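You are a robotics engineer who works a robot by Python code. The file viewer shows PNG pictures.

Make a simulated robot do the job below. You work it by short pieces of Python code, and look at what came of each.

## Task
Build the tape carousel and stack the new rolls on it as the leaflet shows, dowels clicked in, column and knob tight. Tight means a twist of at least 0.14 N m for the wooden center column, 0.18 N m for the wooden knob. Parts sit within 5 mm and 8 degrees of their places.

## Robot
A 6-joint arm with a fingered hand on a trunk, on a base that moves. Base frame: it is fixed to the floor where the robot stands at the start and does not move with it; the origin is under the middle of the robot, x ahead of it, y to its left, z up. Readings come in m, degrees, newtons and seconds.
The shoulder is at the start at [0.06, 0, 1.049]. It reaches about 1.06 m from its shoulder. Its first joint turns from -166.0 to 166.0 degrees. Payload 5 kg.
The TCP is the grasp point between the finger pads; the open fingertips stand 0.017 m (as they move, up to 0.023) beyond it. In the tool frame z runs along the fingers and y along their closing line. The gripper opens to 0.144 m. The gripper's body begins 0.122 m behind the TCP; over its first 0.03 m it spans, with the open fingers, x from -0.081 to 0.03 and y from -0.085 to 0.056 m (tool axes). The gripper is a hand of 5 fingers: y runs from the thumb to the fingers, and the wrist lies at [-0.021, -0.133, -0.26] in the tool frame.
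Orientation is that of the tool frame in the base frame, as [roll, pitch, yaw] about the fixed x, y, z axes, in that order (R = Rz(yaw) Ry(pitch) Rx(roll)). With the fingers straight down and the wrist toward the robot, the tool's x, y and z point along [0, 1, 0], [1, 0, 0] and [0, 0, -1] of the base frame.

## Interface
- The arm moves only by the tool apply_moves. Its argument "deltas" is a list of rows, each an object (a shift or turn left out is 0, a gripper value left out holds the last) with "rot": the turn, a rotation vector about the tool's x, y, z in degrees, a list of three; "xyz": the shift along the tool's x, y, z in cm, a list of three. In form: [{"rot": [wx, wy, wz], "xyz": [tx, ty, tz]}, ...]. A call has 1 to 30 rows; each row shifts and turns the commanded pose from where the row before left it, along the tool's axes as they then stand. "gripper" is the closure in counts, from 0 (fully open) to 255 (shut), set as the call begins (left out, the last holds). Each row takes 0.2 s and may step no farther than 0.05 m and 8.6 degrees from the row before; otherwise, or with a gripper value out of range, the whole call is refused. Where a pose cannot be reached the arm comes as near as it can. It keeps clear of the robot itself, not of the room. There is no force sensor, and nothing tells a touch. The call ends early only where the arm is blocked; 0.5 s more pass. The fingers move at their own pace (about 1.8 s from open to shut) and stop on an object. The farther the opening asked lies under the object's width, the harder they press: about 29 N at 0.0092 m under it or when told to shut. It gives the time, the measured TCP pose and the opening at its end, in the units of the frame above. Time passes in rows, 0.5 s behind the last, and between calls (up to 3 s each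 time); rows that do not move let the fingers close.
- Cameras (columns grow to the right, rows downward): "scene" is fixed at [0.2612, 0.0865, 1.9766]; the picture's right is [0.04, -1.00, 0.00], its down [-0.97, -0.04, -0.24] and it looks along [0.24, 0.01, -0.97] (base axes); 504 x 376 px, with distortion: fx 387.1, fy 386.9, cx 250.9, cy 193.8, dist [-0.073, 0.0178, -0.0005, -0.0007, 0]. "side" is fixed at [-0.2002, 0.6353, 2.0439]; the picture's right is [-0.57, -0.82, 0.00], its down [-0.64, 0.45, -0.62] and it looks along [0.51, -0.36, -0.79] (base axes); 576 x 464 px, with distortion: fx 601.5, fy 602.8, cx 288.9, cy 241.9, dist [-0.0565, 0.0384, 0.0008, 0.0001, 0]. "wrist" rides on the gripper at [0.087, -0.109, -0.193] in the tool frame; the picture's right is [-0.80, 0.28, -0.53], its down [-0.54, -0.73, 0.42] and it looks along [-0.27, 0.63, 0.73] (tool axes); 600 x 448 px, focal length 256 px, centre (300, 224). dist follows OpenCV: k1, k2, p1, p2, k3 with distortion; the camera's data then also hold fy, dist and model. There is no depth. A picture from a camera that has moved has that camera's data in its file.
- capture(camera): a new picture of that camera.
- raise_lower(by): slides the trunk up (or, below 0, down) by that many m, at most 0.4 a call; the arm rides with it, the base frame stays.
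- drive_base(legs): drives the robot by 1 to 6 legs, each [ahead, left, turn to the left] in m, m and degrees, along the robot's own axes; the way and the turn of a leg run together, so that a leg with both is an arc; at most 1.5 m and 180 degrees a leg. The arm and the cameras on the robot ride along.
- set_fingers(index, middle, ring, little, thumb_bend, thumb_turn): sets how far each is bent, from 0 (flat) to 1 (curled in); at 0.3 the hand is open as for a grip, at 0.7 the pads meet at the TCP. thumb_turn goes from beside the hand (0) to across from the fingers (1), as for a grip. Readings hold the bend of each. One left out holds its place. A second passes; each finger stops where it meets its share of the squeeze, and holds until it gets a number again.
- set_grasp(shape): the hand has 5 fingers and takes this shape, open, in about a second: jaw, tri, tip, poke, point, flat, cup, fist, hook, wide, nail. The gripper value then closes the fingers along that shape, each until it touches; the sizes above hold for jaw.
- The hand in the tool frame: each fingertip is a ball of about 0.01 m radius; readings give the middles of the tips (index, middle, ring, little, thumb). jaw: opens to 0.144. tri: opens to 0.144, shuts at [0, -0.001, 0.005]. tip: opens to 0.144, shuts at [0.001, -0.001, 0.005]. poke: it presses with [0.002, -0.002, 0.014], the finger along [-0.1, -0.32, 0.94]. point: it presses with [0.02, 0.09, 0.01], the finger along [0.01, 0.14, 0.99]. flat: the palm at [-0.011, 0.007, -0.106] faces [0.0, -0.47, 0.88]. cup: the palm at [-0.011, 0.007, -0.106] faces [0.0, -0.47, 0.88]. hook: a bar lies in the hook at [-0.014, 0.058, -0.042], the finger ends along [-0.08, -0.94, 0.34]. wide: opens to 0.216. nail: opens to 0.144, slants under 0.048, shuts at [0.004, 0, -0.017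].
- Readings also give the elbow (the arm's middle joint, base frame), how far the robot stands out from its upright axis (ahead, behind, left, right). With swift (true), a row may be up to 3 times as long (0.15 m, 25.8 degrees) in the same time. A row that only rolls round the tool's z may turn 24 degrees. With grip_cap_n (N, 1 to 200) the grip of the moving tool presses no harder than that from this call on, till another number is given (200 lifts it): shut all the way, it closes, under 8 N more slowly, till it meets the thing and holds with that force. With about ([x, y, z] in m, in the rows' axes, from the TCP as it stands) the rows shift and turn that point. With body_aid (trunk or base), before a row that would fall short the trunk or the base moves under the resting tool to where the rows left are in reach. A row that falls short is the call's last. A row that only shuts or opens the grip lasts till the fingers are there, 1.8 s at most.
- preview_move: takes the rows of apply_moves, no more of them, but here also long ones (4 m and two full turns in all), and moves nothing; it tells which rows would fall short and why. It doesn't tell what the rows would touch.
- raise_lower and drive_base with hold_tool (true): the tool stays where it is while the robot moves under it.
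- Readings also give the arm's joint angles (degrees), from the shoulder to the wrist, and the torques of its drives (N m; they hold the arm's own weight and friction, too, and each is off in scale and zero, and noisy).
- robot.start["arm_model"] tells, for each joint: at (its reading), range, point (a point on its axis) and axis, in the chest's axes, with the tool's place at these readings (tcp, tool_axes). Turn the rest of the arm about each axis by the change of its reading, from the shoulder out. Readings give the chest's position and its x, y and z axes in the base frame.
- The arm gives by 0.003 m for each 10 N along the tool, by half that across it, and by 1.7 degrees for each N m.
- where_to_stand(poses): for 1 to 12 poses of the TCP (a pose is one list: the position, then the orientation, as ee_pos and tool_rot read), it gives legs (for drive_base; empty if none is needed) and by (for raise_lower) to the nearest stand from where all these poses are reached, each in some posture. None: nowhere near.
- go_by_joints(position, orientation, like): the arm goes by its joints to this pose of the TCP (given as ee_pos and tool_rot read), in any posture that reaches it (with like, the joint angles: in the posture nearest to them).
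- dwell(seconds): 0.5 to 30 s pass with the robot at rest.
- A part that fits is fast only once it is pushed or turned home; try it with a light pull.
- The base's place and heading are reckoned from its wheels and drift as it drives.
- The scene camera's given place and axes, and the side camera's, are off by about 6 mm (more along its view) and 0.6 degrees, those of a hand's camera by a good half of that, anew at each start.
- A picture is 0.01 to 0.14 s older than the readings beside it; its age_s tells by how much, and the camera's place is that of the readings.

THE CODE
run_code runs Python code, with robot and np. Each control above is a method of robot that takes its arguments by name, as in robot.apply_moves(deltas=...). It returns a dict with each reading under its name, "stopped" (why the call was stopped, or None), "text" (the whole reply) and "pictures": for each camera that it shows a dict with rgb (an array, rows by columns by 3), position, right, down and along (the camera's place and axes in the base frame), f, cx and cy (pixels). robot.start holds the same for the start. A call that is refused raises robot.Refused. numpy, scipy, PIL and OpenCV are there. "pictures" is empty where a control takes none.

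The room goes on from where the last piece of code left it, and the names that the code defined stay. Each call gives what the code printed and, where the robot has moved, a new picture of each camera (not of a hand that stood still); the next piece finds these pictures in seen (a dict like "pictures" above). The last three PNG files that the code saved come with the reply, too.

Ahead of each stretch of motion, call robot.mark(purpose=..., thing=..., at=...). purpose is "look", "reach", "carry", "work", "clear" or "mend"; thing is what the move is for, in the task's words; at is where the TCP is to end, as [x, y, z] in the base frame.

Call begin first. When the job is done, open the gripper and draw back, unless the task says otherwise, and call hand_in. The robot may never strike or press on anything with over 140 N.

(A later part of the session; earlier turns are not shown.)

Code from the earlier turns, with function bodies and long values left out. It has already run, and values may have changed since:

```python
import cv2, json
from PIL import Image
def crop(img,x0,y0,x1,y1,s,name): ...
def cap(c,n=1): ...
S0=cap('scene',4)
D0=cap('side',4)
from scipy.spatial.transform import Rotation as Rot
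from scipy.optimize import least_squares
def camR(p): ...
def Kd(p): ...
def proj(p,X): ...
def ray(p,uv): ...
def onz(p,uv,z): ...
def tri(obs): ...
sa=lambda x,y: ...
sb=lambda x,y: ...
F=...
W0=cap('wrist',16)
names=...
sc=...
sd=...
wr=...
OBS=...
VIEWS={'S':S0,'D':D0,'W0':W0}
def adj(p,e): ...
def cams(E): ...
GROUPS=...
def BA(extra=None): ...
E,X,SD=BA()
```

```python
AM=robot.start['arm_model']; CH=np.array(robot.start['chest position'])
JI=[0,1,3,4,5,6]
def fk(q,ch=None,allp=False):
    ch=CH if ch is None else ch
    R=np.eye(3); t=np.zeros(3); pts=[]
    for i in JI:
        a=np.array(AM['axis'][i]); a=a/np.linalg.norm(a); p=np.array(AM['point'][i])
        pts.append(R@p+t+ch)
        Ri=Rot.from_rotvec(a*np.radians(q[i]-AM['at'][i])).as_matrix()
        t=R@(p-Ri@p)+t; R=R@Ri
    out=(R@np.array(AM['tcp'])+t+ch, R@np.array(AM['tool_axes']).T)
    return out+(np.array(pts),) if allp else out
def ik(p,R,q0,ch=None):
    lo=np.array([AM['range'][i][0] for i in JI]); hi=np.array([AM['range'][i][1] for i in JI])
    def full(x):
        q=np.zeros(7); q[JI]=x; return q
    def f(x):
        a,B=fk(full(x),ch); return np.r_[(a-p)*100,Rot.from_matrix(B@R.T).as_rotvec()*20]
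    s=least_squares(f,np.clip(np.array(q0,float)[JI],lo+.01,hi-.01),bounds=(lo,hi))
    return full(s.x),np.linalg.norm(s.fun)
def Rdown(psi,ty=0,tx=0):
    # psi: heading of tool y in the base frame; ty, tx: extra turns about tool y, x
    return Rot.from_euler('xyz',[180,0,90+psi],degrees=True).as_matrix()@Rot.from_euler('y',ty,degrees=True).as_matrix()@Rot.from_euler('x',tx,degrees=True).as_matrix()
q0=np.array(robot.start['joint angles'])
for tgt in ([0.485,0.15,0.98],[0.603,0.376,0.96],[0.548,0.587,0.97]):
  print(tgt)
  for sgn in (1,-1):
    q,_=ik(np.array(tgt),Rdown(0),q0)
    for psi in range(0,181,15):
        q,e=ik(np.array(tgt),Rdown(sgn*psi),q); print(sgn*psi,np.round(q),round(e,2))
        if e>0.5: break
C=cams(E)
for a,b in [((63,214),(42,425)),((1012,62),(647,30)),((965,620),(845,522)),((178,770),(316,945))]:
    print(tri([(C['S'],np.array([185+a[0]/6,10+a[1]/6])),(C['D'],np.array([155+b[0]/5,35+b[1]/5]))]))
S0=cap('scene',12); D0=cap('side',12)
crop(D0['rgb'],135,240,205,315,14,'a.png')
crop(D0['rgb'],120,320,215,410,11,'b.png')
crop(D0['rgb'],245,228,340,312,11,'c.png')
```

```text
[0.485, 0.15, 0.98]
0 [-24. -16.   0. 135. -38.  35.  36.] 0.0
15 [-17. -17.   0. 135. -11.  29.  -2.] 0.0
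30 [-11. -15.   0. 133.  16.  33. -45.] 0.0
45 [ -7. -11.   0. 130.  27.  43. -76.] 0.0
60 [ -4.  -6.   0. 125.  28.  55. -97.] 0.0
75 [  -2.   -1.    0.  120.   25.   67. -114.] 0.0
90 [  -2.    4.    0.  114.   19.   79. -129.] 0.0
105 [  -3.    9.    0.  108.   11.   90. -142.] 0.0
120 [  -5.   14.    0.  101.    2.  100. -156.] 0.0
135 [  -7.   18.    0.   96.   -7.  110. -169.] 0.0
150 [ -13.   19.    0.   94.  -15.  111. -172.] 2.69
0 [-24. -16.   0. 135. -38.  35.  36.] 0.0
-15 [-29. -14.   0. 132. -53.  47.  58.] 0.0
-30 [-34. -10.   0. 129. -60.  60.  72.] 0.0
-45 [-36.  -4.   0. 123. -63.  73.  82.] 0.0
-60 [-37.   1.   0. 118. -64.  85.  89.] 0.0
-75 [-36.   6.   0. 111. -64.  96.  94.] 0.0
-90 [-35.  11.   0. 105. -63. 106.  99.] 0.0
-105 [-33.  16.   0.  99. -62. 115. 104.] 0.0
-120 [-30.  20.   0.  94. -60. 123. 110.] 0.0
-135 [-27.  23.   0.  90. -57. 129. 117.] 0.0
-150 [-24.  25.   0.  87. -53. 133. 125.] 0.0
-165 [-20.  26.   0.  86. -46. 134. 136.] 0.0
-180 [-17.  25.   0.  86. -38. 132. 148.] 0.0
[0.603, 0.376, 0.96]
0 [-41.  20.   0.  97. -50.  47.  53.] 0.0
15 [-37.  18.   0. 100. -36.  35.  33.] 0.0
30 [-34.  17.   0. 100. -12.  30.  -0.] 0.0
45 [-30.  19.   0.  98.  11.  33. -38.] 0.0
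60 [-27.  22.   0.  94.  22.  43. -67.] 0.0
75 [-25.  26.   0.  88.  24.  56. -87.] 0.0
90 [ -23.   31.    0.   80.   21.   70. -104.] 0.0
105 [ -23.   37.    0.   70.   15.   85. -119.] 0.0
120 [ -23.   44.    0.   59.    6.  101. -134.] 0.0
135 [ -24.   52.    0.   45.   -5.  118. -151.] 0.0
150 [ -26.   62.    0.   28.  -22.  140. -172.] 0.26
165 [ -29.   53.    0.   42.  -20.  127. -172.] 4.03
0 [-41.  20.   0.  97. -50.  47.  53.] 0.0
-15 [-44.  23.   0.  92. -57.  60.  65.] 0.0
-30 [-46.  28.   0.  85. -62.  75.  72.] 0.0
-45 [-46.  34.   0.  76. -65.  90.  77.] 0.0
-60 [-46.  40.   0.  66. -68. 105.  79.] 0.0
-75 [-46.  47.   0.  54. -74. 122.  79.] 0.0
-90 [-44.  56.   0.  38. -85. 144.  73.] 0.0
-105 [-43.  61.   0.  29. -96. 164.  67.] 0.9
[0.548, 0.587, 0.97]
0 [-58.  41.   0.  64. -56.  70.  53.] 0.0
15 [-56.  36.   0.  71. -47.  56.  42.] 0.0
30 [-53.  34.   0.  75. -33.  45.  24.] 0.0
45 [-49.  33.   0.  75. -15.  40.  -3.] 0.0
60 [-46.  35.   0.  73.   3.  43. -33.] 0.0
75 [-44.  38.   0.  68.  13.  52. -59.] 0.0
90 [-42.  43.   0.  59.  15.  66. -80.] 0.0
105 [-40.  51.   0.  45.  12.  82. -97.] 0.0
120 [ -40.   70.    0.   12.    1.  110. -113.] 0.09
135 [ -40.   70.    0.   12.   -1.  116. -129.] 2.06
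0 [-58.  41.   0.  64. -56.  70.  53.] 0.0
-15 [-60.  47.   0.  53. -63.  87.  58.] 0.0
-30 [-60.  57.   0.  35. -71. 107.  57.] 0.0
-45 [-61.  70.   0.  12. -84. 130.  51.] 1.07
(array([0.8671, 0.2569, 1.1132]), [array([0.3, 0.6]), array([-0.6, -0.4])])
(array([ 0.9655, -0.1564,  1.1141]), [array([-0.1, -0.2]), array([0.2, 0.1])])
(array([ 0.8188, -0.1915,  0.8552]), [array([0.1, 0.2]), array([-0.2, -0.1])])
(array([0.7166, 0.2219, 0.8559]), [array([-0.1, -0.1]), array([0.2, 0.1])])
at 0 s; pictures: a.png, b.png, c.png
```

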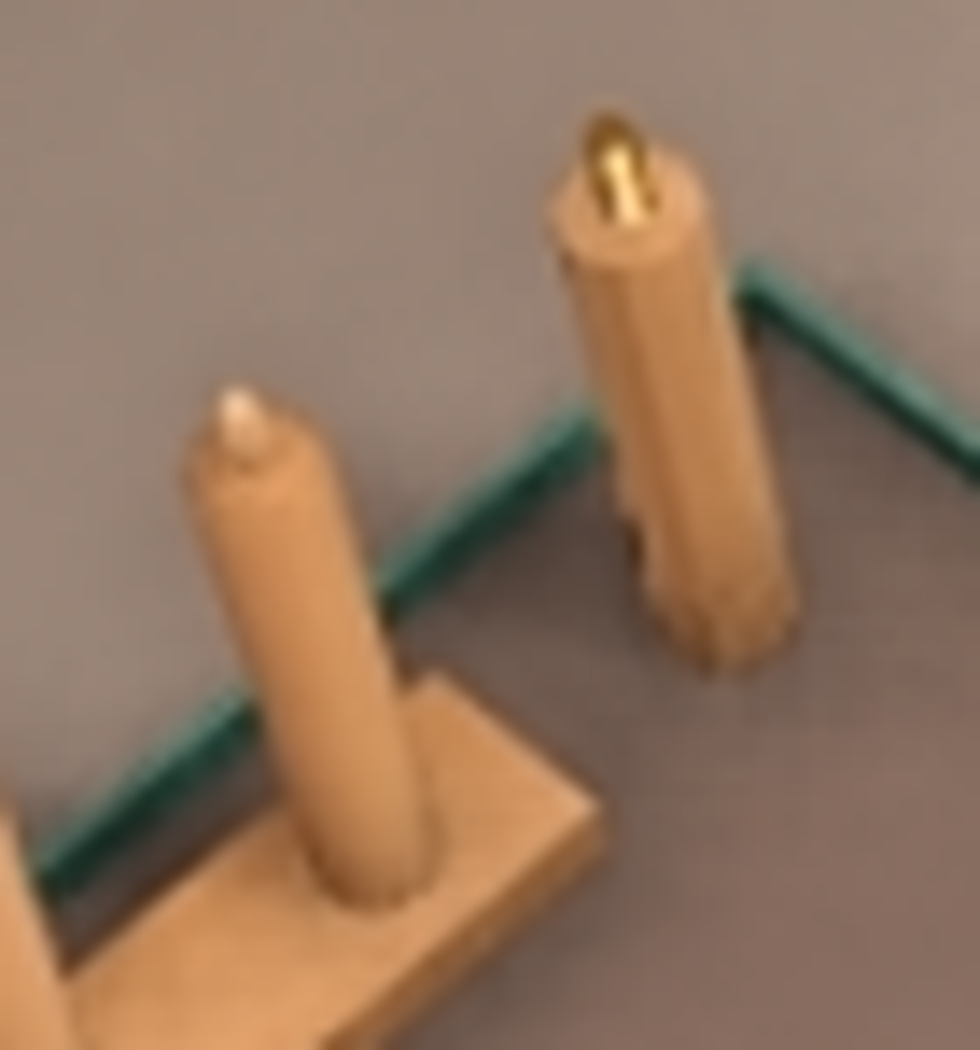

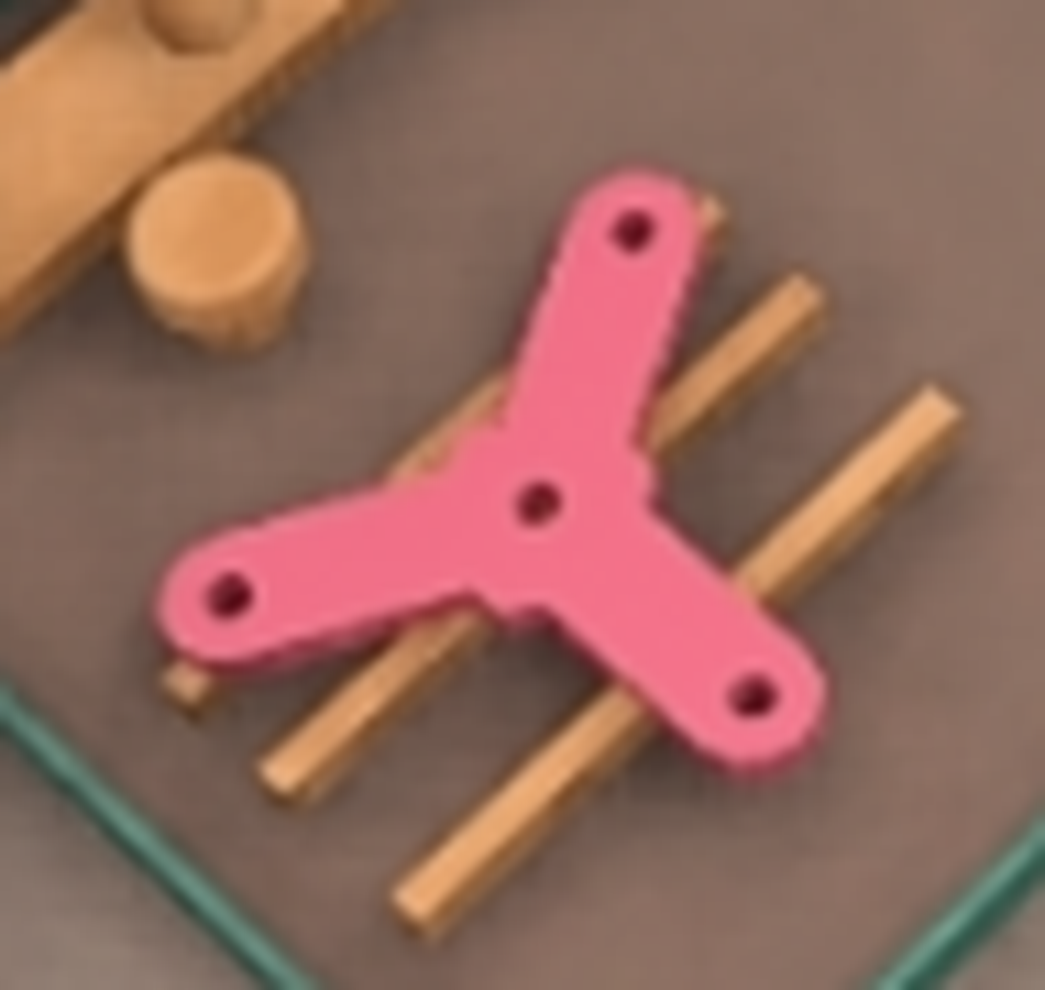

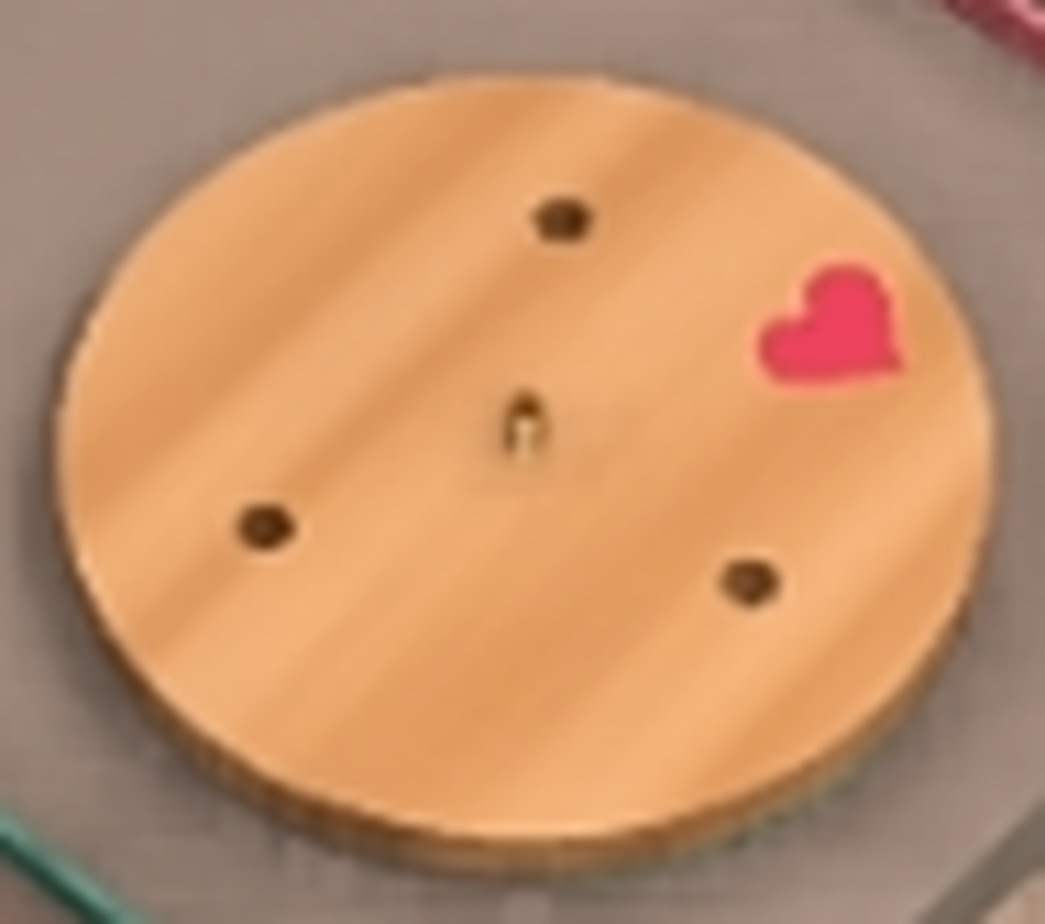

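```python
from scipy.spatial.transform import Slerp
CMD={'p':np.array(robot.start['ee_pos']),'R':Rdown(0)}
LAST=dict(robot.start); LOG=[]
def meas(r=None):
    r=r or LAST; return np.array(r['ee_pos']),Rot.from_euler('xyz',r['tool_rot'],degrees=True).as_matrix()
def poses_to_rows(poses,p=None,R=None):
    p=CMD['p'] if p is None else p; R=CMD['R'] if R is None else R; rows=[]
    for p2,R2 in poses:
        rows.append({'xyz':[float(x) for x in np.round(R.T@(p2-p)*100,5)],'rot':[float(x) for x in np.round(np.degrees(Rot.from_matrix(R.T@R2).as_rotvec()),5)]})
        p,R=p2,R2
    return rows
def path(wps,v=0.04,w=7.5,blend=0.03,ease=True,vend=None,p0=None,R0=None):
    # wps: list of (p,R) or (p,R,vmax); corners are rounded, speed is eased
    P=[CMD['p'] if p0 is None else p0]+[np.array(a[0],float) for a in wps]; Rs=[CMD['R'] if R0 is None else R0]
    for a in wps: Rs.append(Rs[-1] if a[1] is None else a[1])
    V=[a[2] if len(a)>2 else v for a in wps]
    T=[0]
    for i in range(len(wps)):
        T.append(T[-1]+max(np.linalg.norm(P[i+1]-P[i])/V[i],np.degrees(Rot.from_matrix(Rs[i].T@Rs[i+1]).magnitude())/w,1e-3))
    sl=Slerp(T,Rot.from_matrix(Rs)); P=np.array(P)
    h=0.9 if ease else 1e-3   # half width of the smoothing window, in rows
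    n=int(np.ceil(T[-1]+2*h-1e-6)); ts=np.linspace(-h,T[-1]+h,n+1)[1:]; out=[]
    for t in ts:
        u=np.clip(t+np.linspace(-h,h,21),0,T[-1])
        out.append((np.array([np.interp(u,T,P[:,k]).mean() for k in range(3)]),sl(u).mean().as_matrix()))
    out[-1]=(P[-1],Rs[-1]); return out
def rep(r):
    p,R=meas(r); d=(p-CMD['p'])*1000; a=np.degrees(Rot.from_matrix(R@CMD['R'].T).as_rotvec())
    print('t',r['time_s'],'pos',p,'err mm',np.round(d,1),'deg',np.round(a,2),'gap',r['finger_gap'],'stop',r['stopped'])
def run(poses,quiet=False,**kw):
    global LAST
    for i in range(0,len(poses),30):
        ch=poses[i:i+30]; r=robot.apply_moves(deltas=poses_to_rows(ch),**kw)
        CMD['p'],CMD['R']=np.array(ch[-1][0]),ch[-1][1]; LAST=r; LOG.append({k:v for k,v in r.items() if k!='pictures'}|{'cp':CMD['p'].copy(),'cR':CMD['R'].copy()})
        if not quiet: rep(r)
        if r['stopped']: print(r['text']); break
    return r
def go(wps,v=0.04,w=7.5,ease=True,**kw): return run(path(wps,v,w,ease=ease),**kw)
def hold(n=1,**kw): return run([(CMD['p'],CMD['R'])]*n,**kw)
def prev(wps,**kw):
    r=robot.preview_move(deltas=poses_to_rows(path(wps,**kw))[:30]); print(r['text'])
def tips(r=None):
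    r=r or LAST; print('tips',np.array(r['fingertips'])*1000,'bend',r['bend'],'q',r['joint angles'],'tq',r['joint torques'],'chest',r['chest position'],sep='\n')
prev([([0.60,0.376,1.05],Rdown(30))])
```

```text
every row is in reach
fingertips at the last pose, as now bent (base frame): [[0.666, 0.424, 1.047], [0.68, 0.403, 1.046], [0.692, 0.384, 1.051], [0.7, 0.363, 1.077], [0.529, 0.335, 1.049]]
at 0 s; pictures: scene, wrist, side
```

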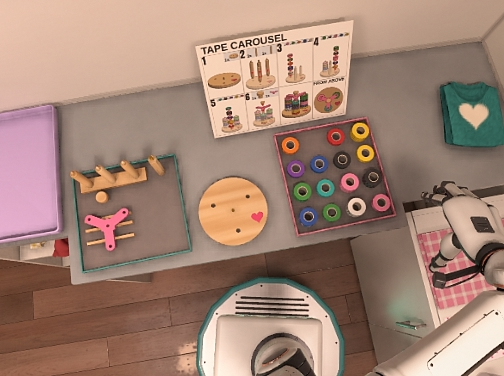

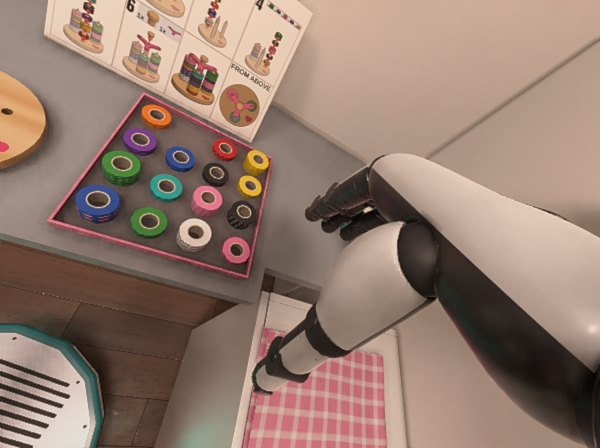

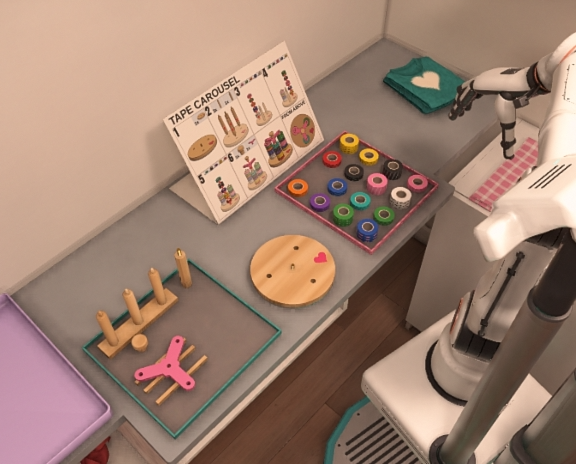

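```python
p_,R_=meas(robot.start)
WC={'p':R_.T@(W0['position']-p_),'R':camR(W0)@R_}
print(WC)
def wcam(p,R,e=None):
    M=WC['R']@R.T; c={'position':p+R@WC['p'],'right':M[0],'down':M[1],'along':M[2],'f':255.6,'cx':300.,'cy':224.}
    return c if e is None else adj(c,e)
LF=np.array([[0.8671,0.2569,1.1132],[0.9655,-0.1564,1.1141],[0.8188,-0.1915,0.8552],[0.7166,0.2219,0.8559]])
pa=np.array(robot.start['ee_pos']); pb=np.array([0.603,0.376,1.045])
for s in (0.4,0.5,0.6,0.7):
  for psi in (0,15,30):
    c=wcam(pa+(pb-pa)*s,Rdown(psi)); print(s,psi,np.round(proj(c,LF)).tolist(),np.round(proj(c,np.array([X[k] for k in('A','B','C','col')]))).tolist())
```

```text
{'p': array([ 0.0868, -0.1079, -0.1929]), 'R': array([[-0.797 ,  0.2844, -0.5329],
       [-0.5417, -0.7268,  0.4223],
       [-0.2672,  0.6252,  0.7333]])}
0.4 0 [[221.0, -46.0], [412.0, 109.0], [335.0, 219.0], [157.0, 138.0]] [[61.0, 221.0], [150.0, 242.0], [77.0, 297.0], [-32.0, 19.0]]
0.4 15 [[293.0, 3.0], [450.0, 156.0], [355.0, 252.0], [206.0, 144.0]] [[107.0, 195.0], [175.0, 230.0], [99.0, 263.0], [89.0, 27.0]]
0.4 30 [[349.0, 48.0], [485.0, 207.0], [371.0, 289.0], [247.0, 158.0]] [[151.0, 181.0], [200.0, 225.0], [127.0, 237.0], [175.0, 46.0]]
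0.5 0 [[257.0, -13.0], [437.0, 132.0], [355.0, 238.0], [185.0, 164.0]] [[102.0, 258.0], [186.0, 275.0], [121.0, 337.0], [18.0, 65.0]]
0.5 15 [[318.0, 31.0], [474.0, 181.0], [373.0, 275.0], [225.0, 170.0]] [[131.0, 234.0], [198.0, 267.0], [125.0, 309.0], [113.0, 63.0]]
0.5 30 [[367.0, 72.0], [509.0, 238.0], [386.0, 318.0], [258.0, 183.0]] [[161.0, 218.0], [212.0, 263.0], [136.0, 284.0], [186.0, 74.0]]
0.6 0 [[293.0, 20.0], [462.0, 155.0], [376.0, 257.0], [214.0, 190.0]] [[143.0, 295.0], [221.0, 308.0], [165.0, 377.0], [69.0, 111.0]]
0.6 15 [[344.0, 59.0], [498.0, 208.0], [392.0, 300.0], [244.0, 198.0]] [[155.0, 275.0], [223.0, 307.0], [153.0, 359.0], [140.0, 102.0]]
0.6 30 [[387.0, 99.0], [535.0, 271.0], [403.0, 349.0], [270.0, 210.0]] [[171.0, 260.0], [226.0, 306.0], [147.0, 338.0], [198.0, 106.0]]
0.7 0 [[329.0, 53.0], [487.0, 177.0], [397.0, 276.0], [242.0, 216.0]] [[184.0, 332.0], [257.0, 340.0], [209.0, 417.0], [119.0, 156.0]]
0.7 15 [[372.0, 90.0], [524.0, 236.0], [412.0, 325.0], [264.0, 226.0]] [[182.0, 320.0], [250.0, 349.0], [183.0, 413.0], [168.0, 144.0]]
0.7 30 [[409.0, 129.0], [564.0, 308.0], [421.0, 384.0], [283.0, 241.0]] [[184.0, 308.0], [241.0, 356.0], [159.0, 401.0], [212.0, 143.0]]
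at 0 s; pictures: none, as the robot has not moved
```

```python
robot.mark(purpose='reach',thing='wooden center column',at=[0.603,0.376,0.955])
r=robot.set_grasp(shape='tri'); LAST=r; tips(r); print(r['finger_gap'])
go([(pa+(pb-pa)*0.48,Rdown(12))],gripper=150); tips()
W1=cap('wrist',16); S1=cap('scene',4); D1=cap('side',4)
p_,R_=meas(); print(R_.T@(W1['position']-p_),camR(W1)@R_)
crop(W1['rgb'],190,0,470,200,5,'a.png')
crop(W1['rgb'],40,150,400,400,3.5,'b.png')
```

```text
tips
[[ 11.9  81.2   5. ]
 [-13.2  81.3   5.2]
 [-36.1  -9.6 -75.2]
 [-51.8 -13.4 -78.9]
 [  0.1 -83.7   2.7]]
bend
[0.31, 0.3, 0.94, 0.92, 0.31, 0.97]
q
[58.1, -8.9, 0.0, 107.3, 13.1, 75.9, -89.8]
tq
[-0.55, -14.39, 0.12, -16.66, 2.02, -0.19, -0.06]
chest
[0.001, 0.0002, 1.0488]
0.1423
t 3.6 pos [0.4993 0.0179 1.0856] err mm [0.7 1.2 0.7] deg [-0.27 -0.16 -0.1 ] gap 0.0584 stop None
tips
[[ 12.6  39.4   5.2]
 [-12.4  40.2   5.2]
 [-35.2  -9.3 -79.3]
 [-52.  -11.9 -88.2]
 [ -0.6 -40.6   3.8]]
bend
[0.54, 0.54, 0.95, 0.96, 0.55, 1.0]
q
[5.6, -22.0, 0.0, 123.8, 1.7, 50.5, -38.4]
tq
[-0.13, -10.38, 0.5, -17.56, 0.72, -1.81, -0.11]
chest
[0.0005, 0.0009, 1.049]
[ 0.0862 -0.109  -0.1913] [[-0.7974  0.2831 -0.533 ]
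 [-0.5409 -0.7269  0.4232]
 [-0.2676  0.6257  0.7327]]
at 4 s; pictures: scene, wrist, side, a.png, b.png
```

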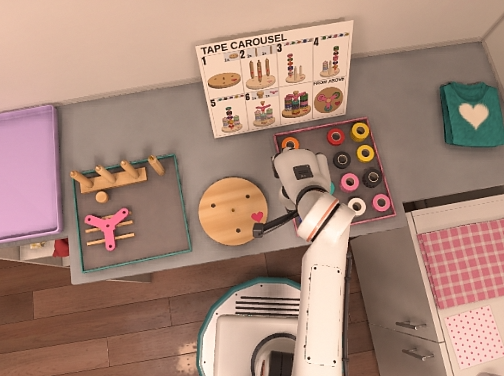

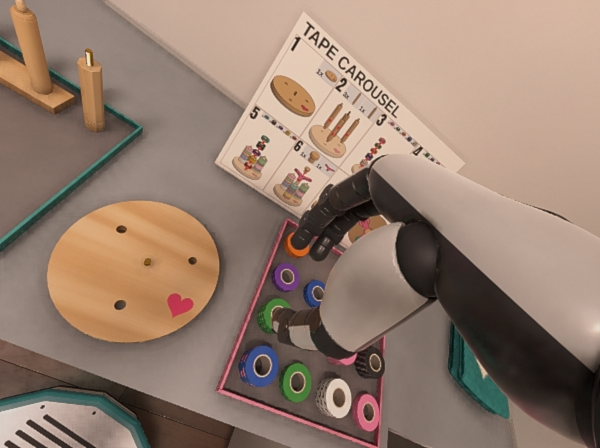

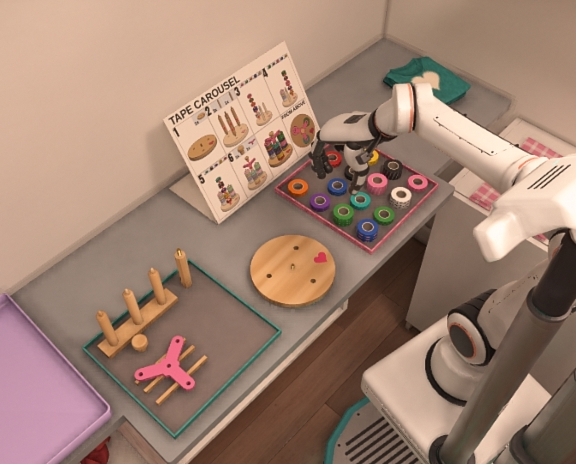

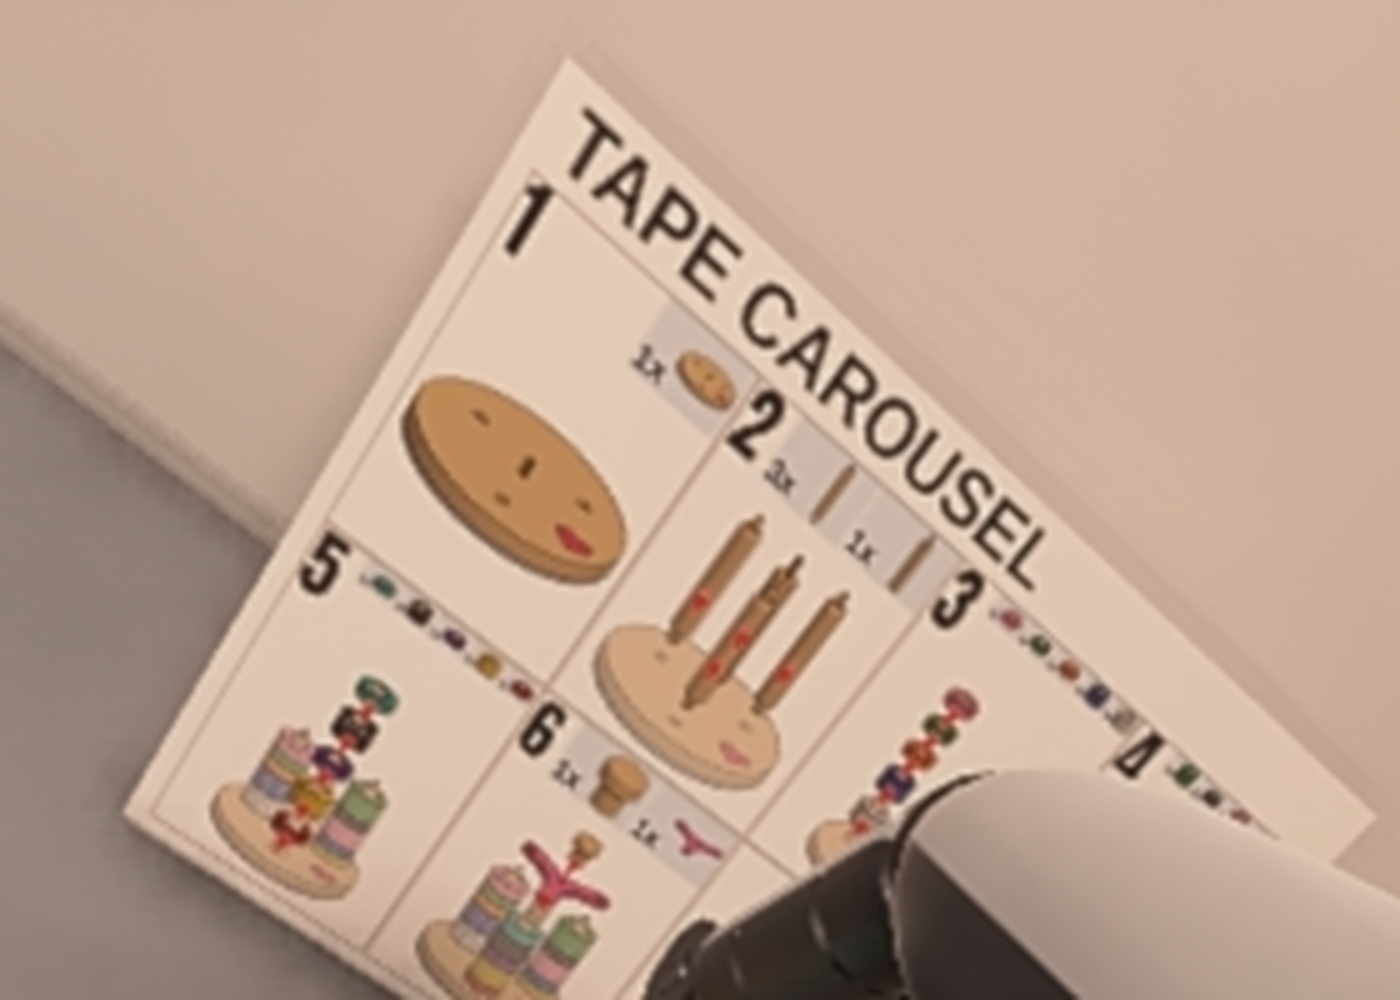

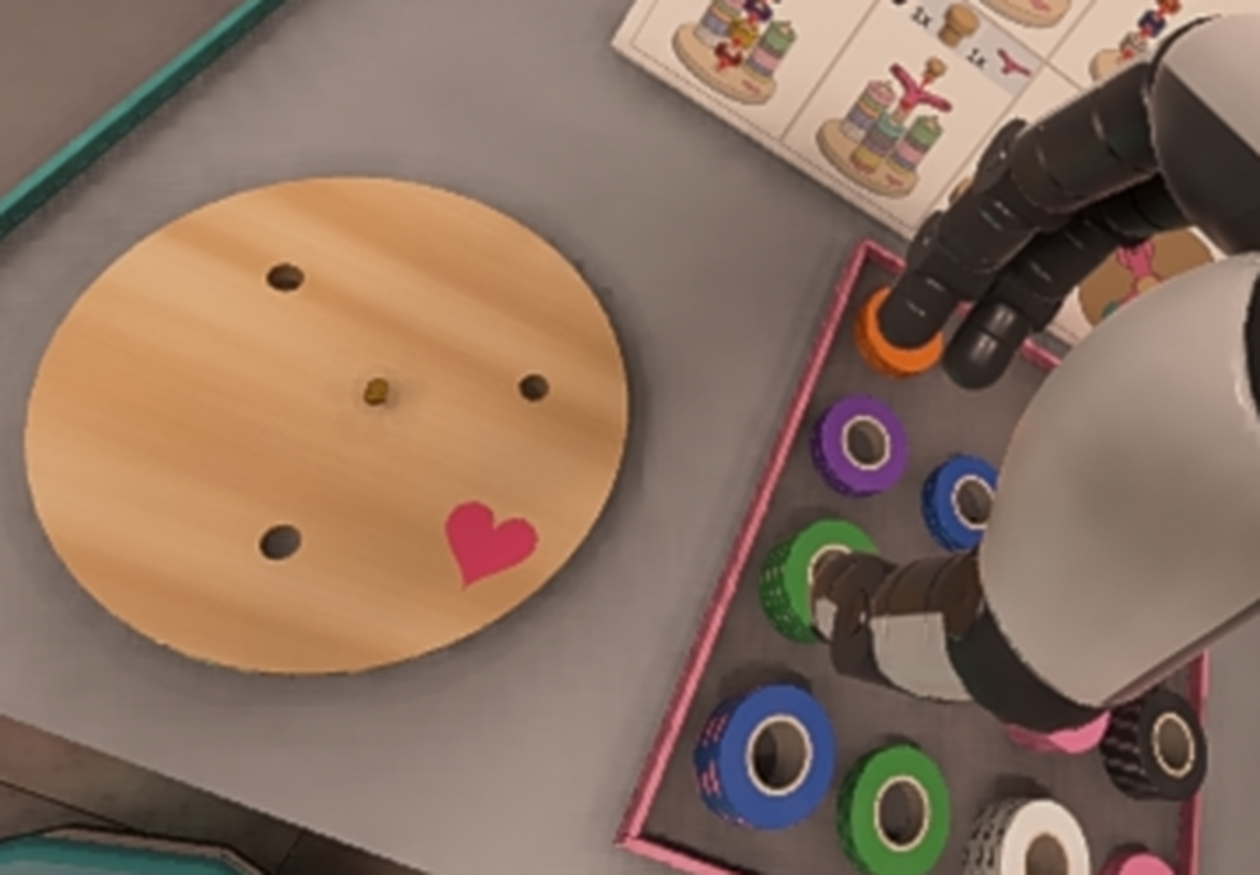

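```python
from scipy.ndimage import map_coordinates, gaussian_filter1d
def samp(img,uv):
    uv=np.asarray(uv); return np.stack([map_coordinates(img[...,k].astype(float),[uv[...,1]-.5,uv[...,0]-.5],order=3,mode='nearest') for k in range(3)],-1)
def fitcircle(c,img,ctr,r,span=0.003,fixr=False,mode='any',ang=None,it=3,n=48):
    # horizontal circle: edge search along radii; mode 'any' colour edge, 'up' dark->bright outward, 'down', 'ridge'
    ctr=np.array(ctr,float); th=np.linspace(0,2*np.pi,n,endpoint=False) if ang is None else np.radians(ang)
    dirs=np.c_[np.cos(th),np.sin(th),0*th]
    for k in range(it):
        rs=r+np.linspace(-span,span,61)
        prof=samp(img,proj(c,ctr+dirs[:,None,:]*rs[None,:,None]))
        g=gaussian_filter1d(prof,2,axis=1,order=1)
        s={'any':np.linalg.norm(g,axis=2),'up':g.sum(2),'down':-g.sum(2),'ridge':gaussian_filter1d(prof,2,axis=1).sum(2)}[mode]
        j=s.argmax(1); ok=(j>1)&(j<59); pts=ctr[:2]+dirs[ok,:2]*rs[j[ok],None]
        f=lambda x:np.linalg.norm(pts-x[:2],axis=1)-(r if fixr else x[2])
        so=least_squares(f,np.r_[ctr[:2],r],loss='cauchy',f_scale=0.0003,x_scale=.001)
        ctr[:2]=so.x[:2]
        if not fixr: r=so.x[2]
        span=max(span*0.75,0.0015)
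    return ctr,r,np.median(np.abs(so.fun))*1000,ok.mean()
def show(c,img,pts=(),circ=(),box=None,s=4,name='a.png',lines=()):
    H,W=img.shape[:2]; x0,y0,x1,y1=[int(v) for v in (box or (0,0,W,H))]; x0=max(x0,0);y0=max(y0,0);x1=min(x1,W);y1=min(y1,H)
    im=np.array(Image.fromarray(img[y0:y1,x0:x1]).resize((int((x1-x0)*s),int((y1-y0)*s)),Image.BICUBIC))
    T=lambda P:((proj(c,P)-[x0,y0])*s-.5)
    for P in pts:
        u=T(np.array(P)); cv2.drawMarker(im,(int(round(u[0])),int(round(u[1]))),(0,255,0),cv2.MARKER_CROSS,9,1)
    th=np.linspace(0,2*np.pi,40,endpoint=False)
    for ci in circ:
        ctr,r=ci[:2]; Rm=ci[2] if len(ci)>2 else np.eye(3)
        for u in T(np.array(ctr)+r*np.c_[np.cos(th),np.sin(th),0*th]@Rm.T): cv2.circle(im,(int(round(u[0]*8)),int(round(u[1]*8))),8,(0,255,255),-1,cv2.LINE_AA,3)
    for a,b in lines:
        u=T(np.array(a)); v=T(np.array(b)); cv2.line(im,tuple(int(round(t*8)) for t in u),tuple(int(round(t*8)) for t in v),(0,255,0),1,cv2.LINE_AA,3)
    if name: Image.fromarray(im).save(name)
    print(name,'origin',x0,y0,'scale',s); return im
VIEWS['W1']=W1; VIEWS['S']=S0; VIEWS['D']=D0
def setobs(v,n,uv,s):
    global OBS
    OBS=[o for o in OBS if not(o[0]==v and o[1]==n)]+[(v,n,np.array(uv,float),s)]
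def guess(v,n):
    return [o[2] for o in OBS if o[0]==v and o[1]==n][0]
wb=lambda x,y:np.array([40+x/3.5,150+y/3.5])
for n,a in {'A':(285,277),'B':(534,387),'C':(280,542),'purple':(866,442),'blueW':(780,755),'greenN':(901,813),'blackW':(1173,746)}.items(): setobs('W1',n,wb(*a),.3)
for n,a in {'p1':(866,243),'p4':(624,842),'heart':(466,587)}.items(): setobs('W1',n,wb(*a),.7)
setobs('W1','white',(336,397),.5); setobs('W1','pinkN',(369,411),.5)
C=cams(E); ROLLS=names[:15]
for v,n,uv,s in list(OBS):
    img=VIEWS[v]['rgb']
    if n in('A','B','C'):
        ctr,r,res,ok=fitcircle(C[v],img,onz(C[v],uv,X[n][2]),0.0055,mode='up')
    elif n in ROLLS:
        ctr,r,res,ok=fitcircle(C[v],img,onz(C[v],uv,X[n][2]),0.0115,mode='up',span=0.003)
    else: continue
    u2=proj(C[v],ctr); print(v,n,np.round(u2-uv,2),round(r*1000,1),round(res,2),round(ok,2),end=' | ')
    if np.linalg.norm(u2-uv)<1.2: setobs(v,n,u2,0.2)
print(); E,X,SD=BA()
for n in ['A','B','C','col','white','orange','d3']: print(n,X[n],SD[n]*1000)
crop(W1['rgb'],0,0,160,150,7,'a.png')
```

```text
S orange [-0.08 -0.08] 12.1 0.24 1.0 | D orange [0.02 0.1 ] 12.2 0.34 1.0 | W0 orange [0.2  0.31] 12.0 0.17 1.0 | S red [ 0.12 -0.06] 11.5 0.21 1.0 | D red [ 0.13 -0.14] 11.2 0.38 1.0 | W0 red [0.19 0.25] 11.7 0.34 1.0 | S yellowW [-0.04  0.14] 12.4 0.17 1.0 | D yellowW [0.14 0.13] 12.3 0.11 1.0 | W0 yellowW [0.22 0.27] 12.1 0.17 1.0 | S yellowN [0.17 0.16] 12.3 0.36 1.0 | D yellowN [0.09 0.2 ] 12.3 0.11 1.0 | W0 yellowN [0.31 0.23] 12.1 0.27 1.0 | S purple [ 0.04 -0.11] 11.2 0.12 1.0 | D purple [ 0.1  -0.07] 11.6 0.2 1.0 | W0 purple [0.27 0.14] 12.1 0.14 1.0 | S blueN [0.04 0.14] 11.3 0.31 1.0 | D blueN [0.09 0.02] 11.4 0.23 1.0 | W0 blueN [0.03 0.06] 11.9 0.14 1.0 | S blackN [0.08 0.24] 11.3 0.17 1.0 | D blackN [ 0.11 -0.24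] 10.9 0.22 1.0 | W0 blackN [ 0.33 -0.14] 11.9 0.23 1.0 | S greenW [-0.02  0.21] 11.6 0.11 1.0 | D greenW [0.1  0.05] 11.4 0.17 1.0 | W0 greenW [0.27 0.53] 12.3 0.1 1.0 | S teal [-0.06  0.18] 11.4 0.22 1.0 | D teal [-0.03 -0.12] 11.7 0.18 1.0 | W0 teal [-0.03  0.21] 12.2 0.11 1.0 | S pinkW [-0.01  0.13] 12.1 0.16 1.0 | D pinkW [0.18 0.02] 12.2 0.1 1.0 | W0 pinkW [0.12 0.34] 12.2 0.11 1.0 | S blackW [0.  0.5] 11.8 0.23 1.0 | D blackW [0.21 0.05] 11.4 0.22 1.0 | W0 blackW [0.25 0.25] 11.9 0.23 1.0 | S blueW [-0.    0.24] 11.6 0.17 1.0 | D blueW [0.03 0.08] 11.7 0.21 1.0 | W0 blueW [ 0.27 -0.23] 12.4 0.07 1.0 | S greenN [0.04 0.1 ] 11.5 0.17 1.0 | D greenN [ 0.14 -0.24] 11.5 0.17 1.0 | W0 greenN [0.18 0.08] 12.3 0.11 1.0 | S white [-0.03  0.24] 12.8 0.17 1.0 | D white [0.13 0.2 ] 12.8 0.12 1.0 | W0 white [0.18 0.35] 12.6 0.08 1.0 | S pinkN [0.02 0.06] 12.2 0.22 1.0 | D pinkN [0.18 0.03] 12.2 0.17 1.0 | W0 pinkN [-0.19 -0.4 ] 12.3 0.13 1.0 | W0 B [0.12 0.11] 6.0 0.11 1.0 | S A [-0.02  0.24] 6.3 0.2 1.0 | D A [-0.04  0.07] 5.8 0.11 1.0 | S B [0.11 0.12] 5.3 0.18 1.0 | D B [-0.02  0.12] 6.1 0.11 1.0 | S C [0.16 0.07] 6.1 0.15 1.0 | D C [-0.01  0.17] 5.9 0.12 1.0 | W1 A [0.19 0.2 ] 6.0 0.13 1.0 | W1 B [0.09 0.17] 6.1 0.12 1.0 | W1 C [0.22 0.09] 6.1 0.07 1.0 | W1 purple [0.09 0.18] 12.1 0.16 1.0 | W1 blueW [-0.13 -0.12] 12.4 0.1 1.0 | W1 greenN [ 0.3  -0.12] 12.3 0.11 1.0 | W1 blackW [ 0.2  -0.45] 12.0 0.16 1.0 | W1 white [2.35 0.27] 11.5 0.28 0.9 | W1 pinkN [-0.28  1.18] 12.4 0.12 1.0 | 
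cost 17.31510078865676 266
[[-1.0928 -0.9721 -3.6742 -0.1121 -0.0358  0.3828]
 [ 0.7012 -0.3233 12.599  -0.0586 -0.2307 -0.0387]
 [-0.332  -0.3446 -0.486  -0.1343 -0.3158  0.2762]]
[[3.5984 3.8673 3.261  0.2209 0.1836 0.1066]
 [3.3768 3.1503 3.7933 0.1263 0.1575 0.0994]
 [2.2277 2.2854 3.701  0.1284 0.1407 0.0697]]
A [0.4977 0.209  0.8777] [3.5362 2.4877 3.6599]
B [0.5285 0.1096 0.8777] [3.6387 2.5727 3.6311]
C [0.427  0.1328 0.8777] [3.367  2.3891 3.6578]
col [0.6029 0.3732 0.9915] [4.2249 2.8986 4.8684]
white [ 0.5071 -0.2077  0.8908] [3.6557 2.7445 3.598 ]
orange [ 0.6947 -0.0138  0.8758] [4.1262 2.9152 3.6224]
d3 [0.5839 0.4467 0.995 ] [3.9743 2.9217 4.1145]
at 4 s; pictures: a.png
```

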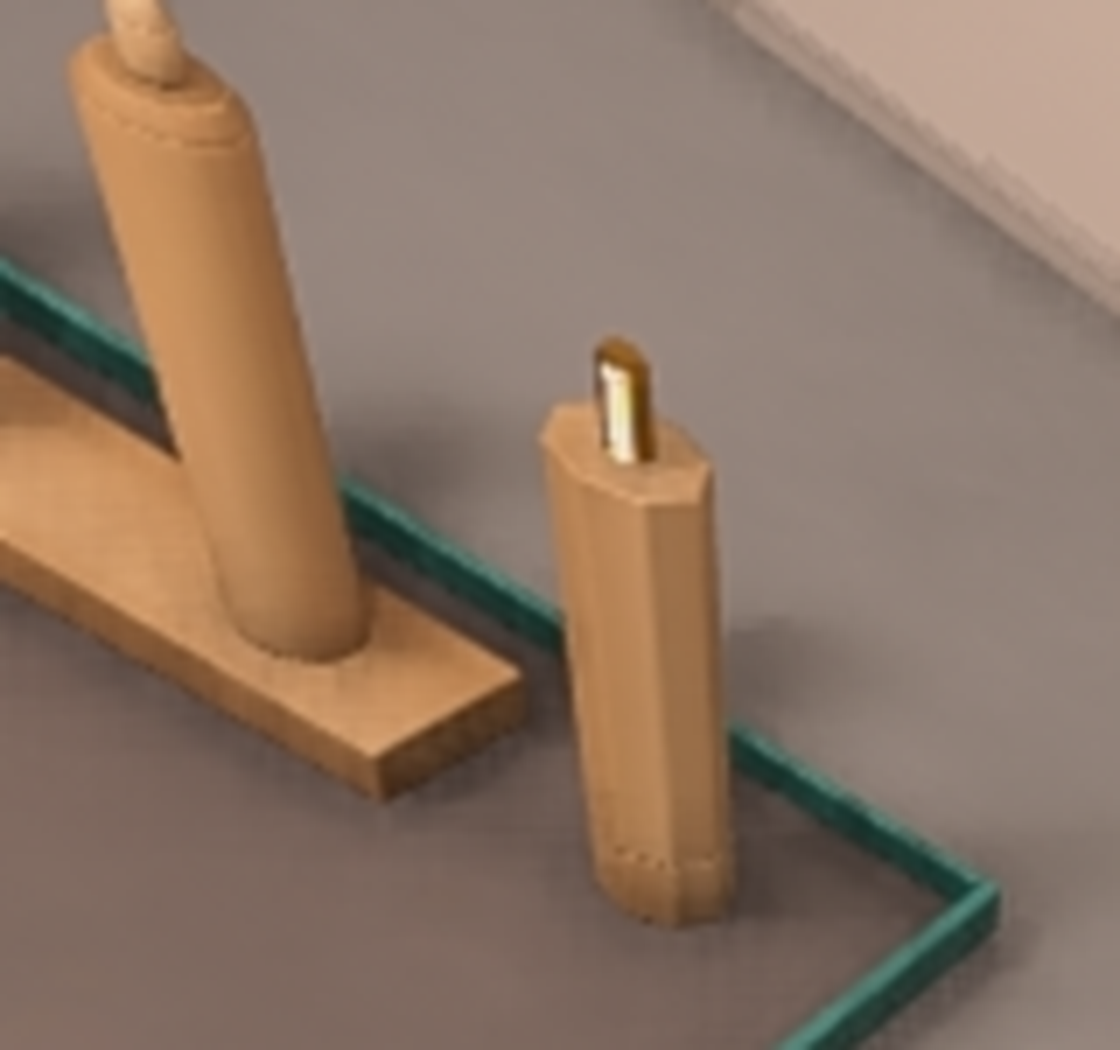

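```python
setobs('W1','t1',(997/7,888/7),.7); setobs('W1','h2',(380/7,757/7),.5)
go([([0.600,0.368,1.04],Rdown(75))]); tips()
W2=cap('wrist',16); VIEWS['W2']=W2
def camchk(W):
    p_,R_=CMD['p'],CMD['R']; M=camR(W).T@WC['R']
    print('cam in cmd frame',R_.T@(W['position']-p_)*1000,'rot',np.degrees(Rot.from_matrix(M@R_.T).as_rotvec()))
camchk(W2)
C=cams(E)
_=show(C['W2'],W2['rgb'],pts=[X[k] for k in X],box=(0,100,400,448),s=3,name='a.png')
```

```text
t 7.1 pos [0.5999 0.3683 1.0422] err mm [-0.1  0.3  2.2] deg [-0.12 -0.07 -0.  ] gap 0.0583 stop None
tips
[[ 11.   39.1   5.7]
 [-12.4  40.2   5.2]
 [-35.2  -9.3 -79.3]
 [-52.  -11.9 -88.2]
 [ -0.6 -40.6   3.8]]
bend
[0.54, 0.53, 0.95, 0.96, 0.55, 1.0]
q
[-23.9, 21.4, 0.0, 82.4, 16.4, 65.6, -83.4]
tq
[-0.56, -26.94, 0.25, -16.33, 1.68, -0.45, 0.0]
chest
[0.0015, 0.0013, 1.0481]
cam in cmd frame [  86.7086 -108.7473 -194.6   ] rot [-0.0681 -0.1199 -0.0184]
a.png origin 0 100 scale 3
at 7 s; pictures: scene, wrist, side, a.png
```

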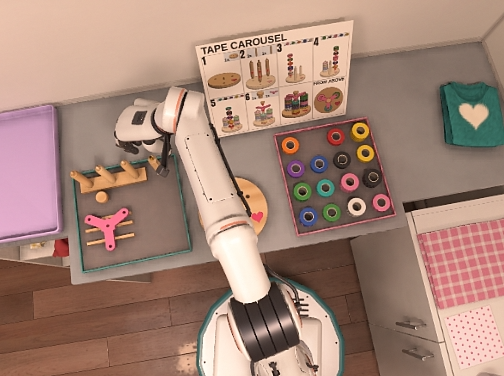

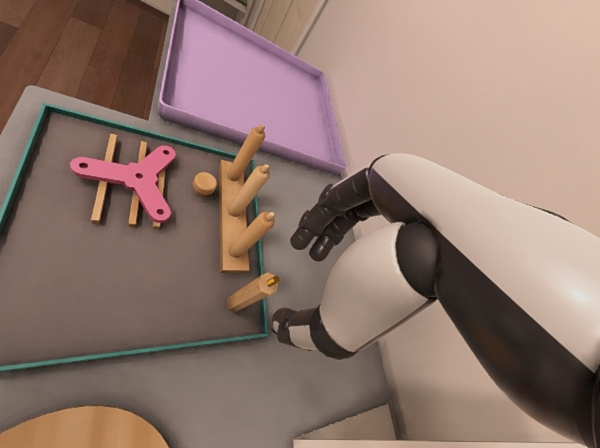

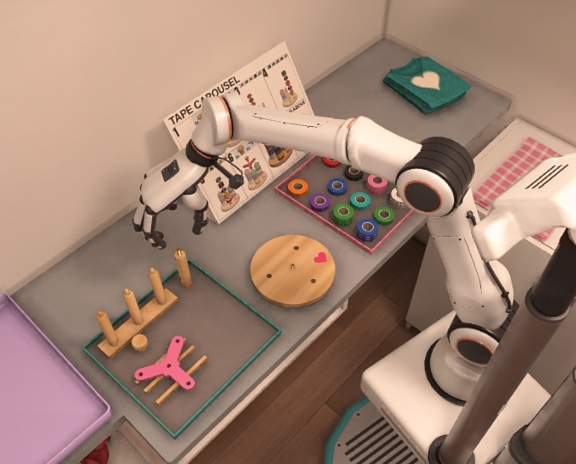

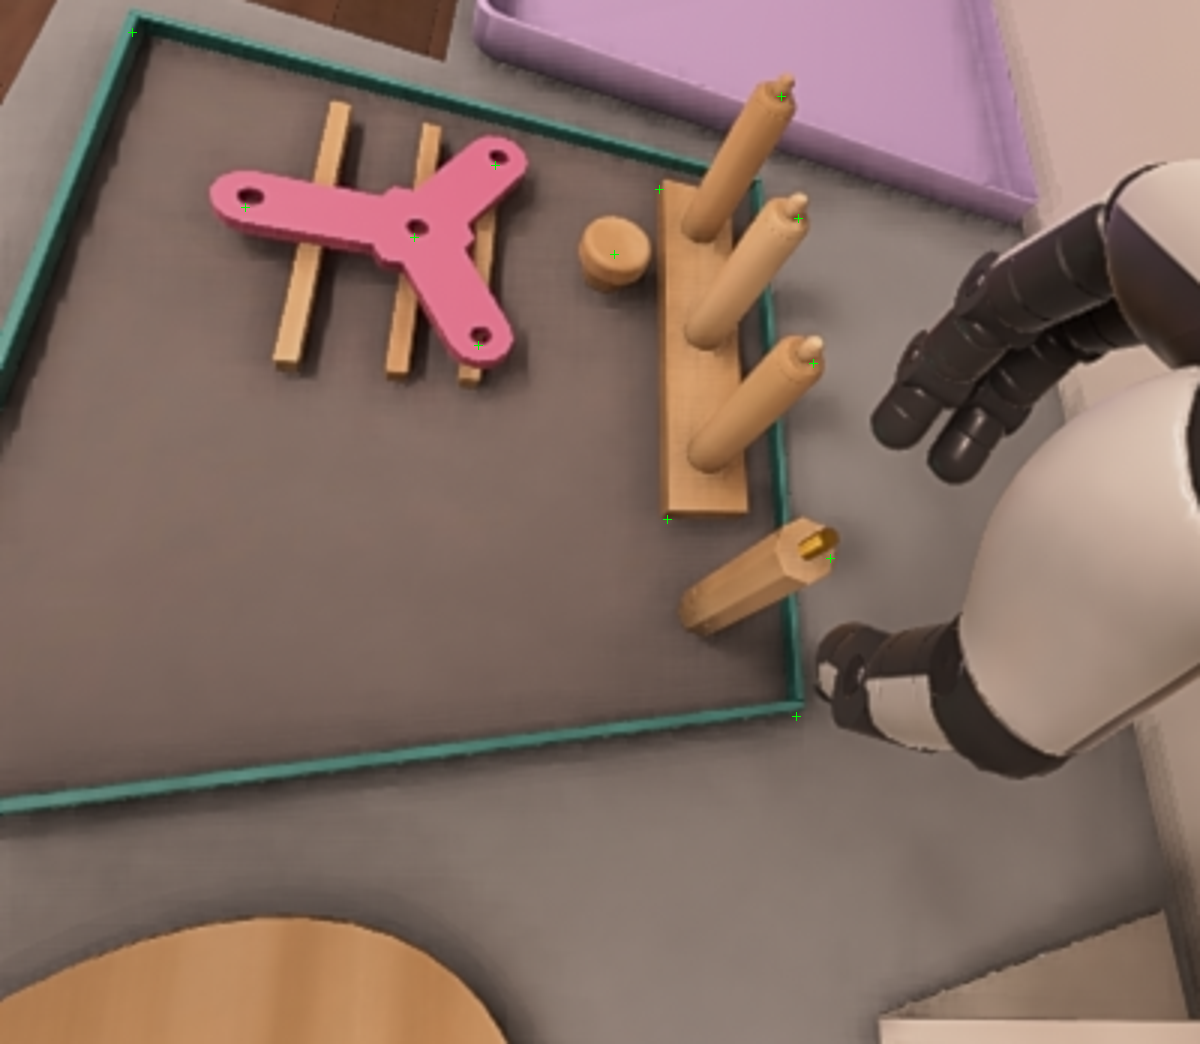

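```python
crop(W2['rgb'],215,195,335,335,8,'a.png')
crop(W2['rgb'],180,115,290,235,9,'b.png')
crop(W1['rgb'],65,40,120,90,18,'c.png')
```

```text
at 7 s; pictures: a.png, b.png, c.png
```

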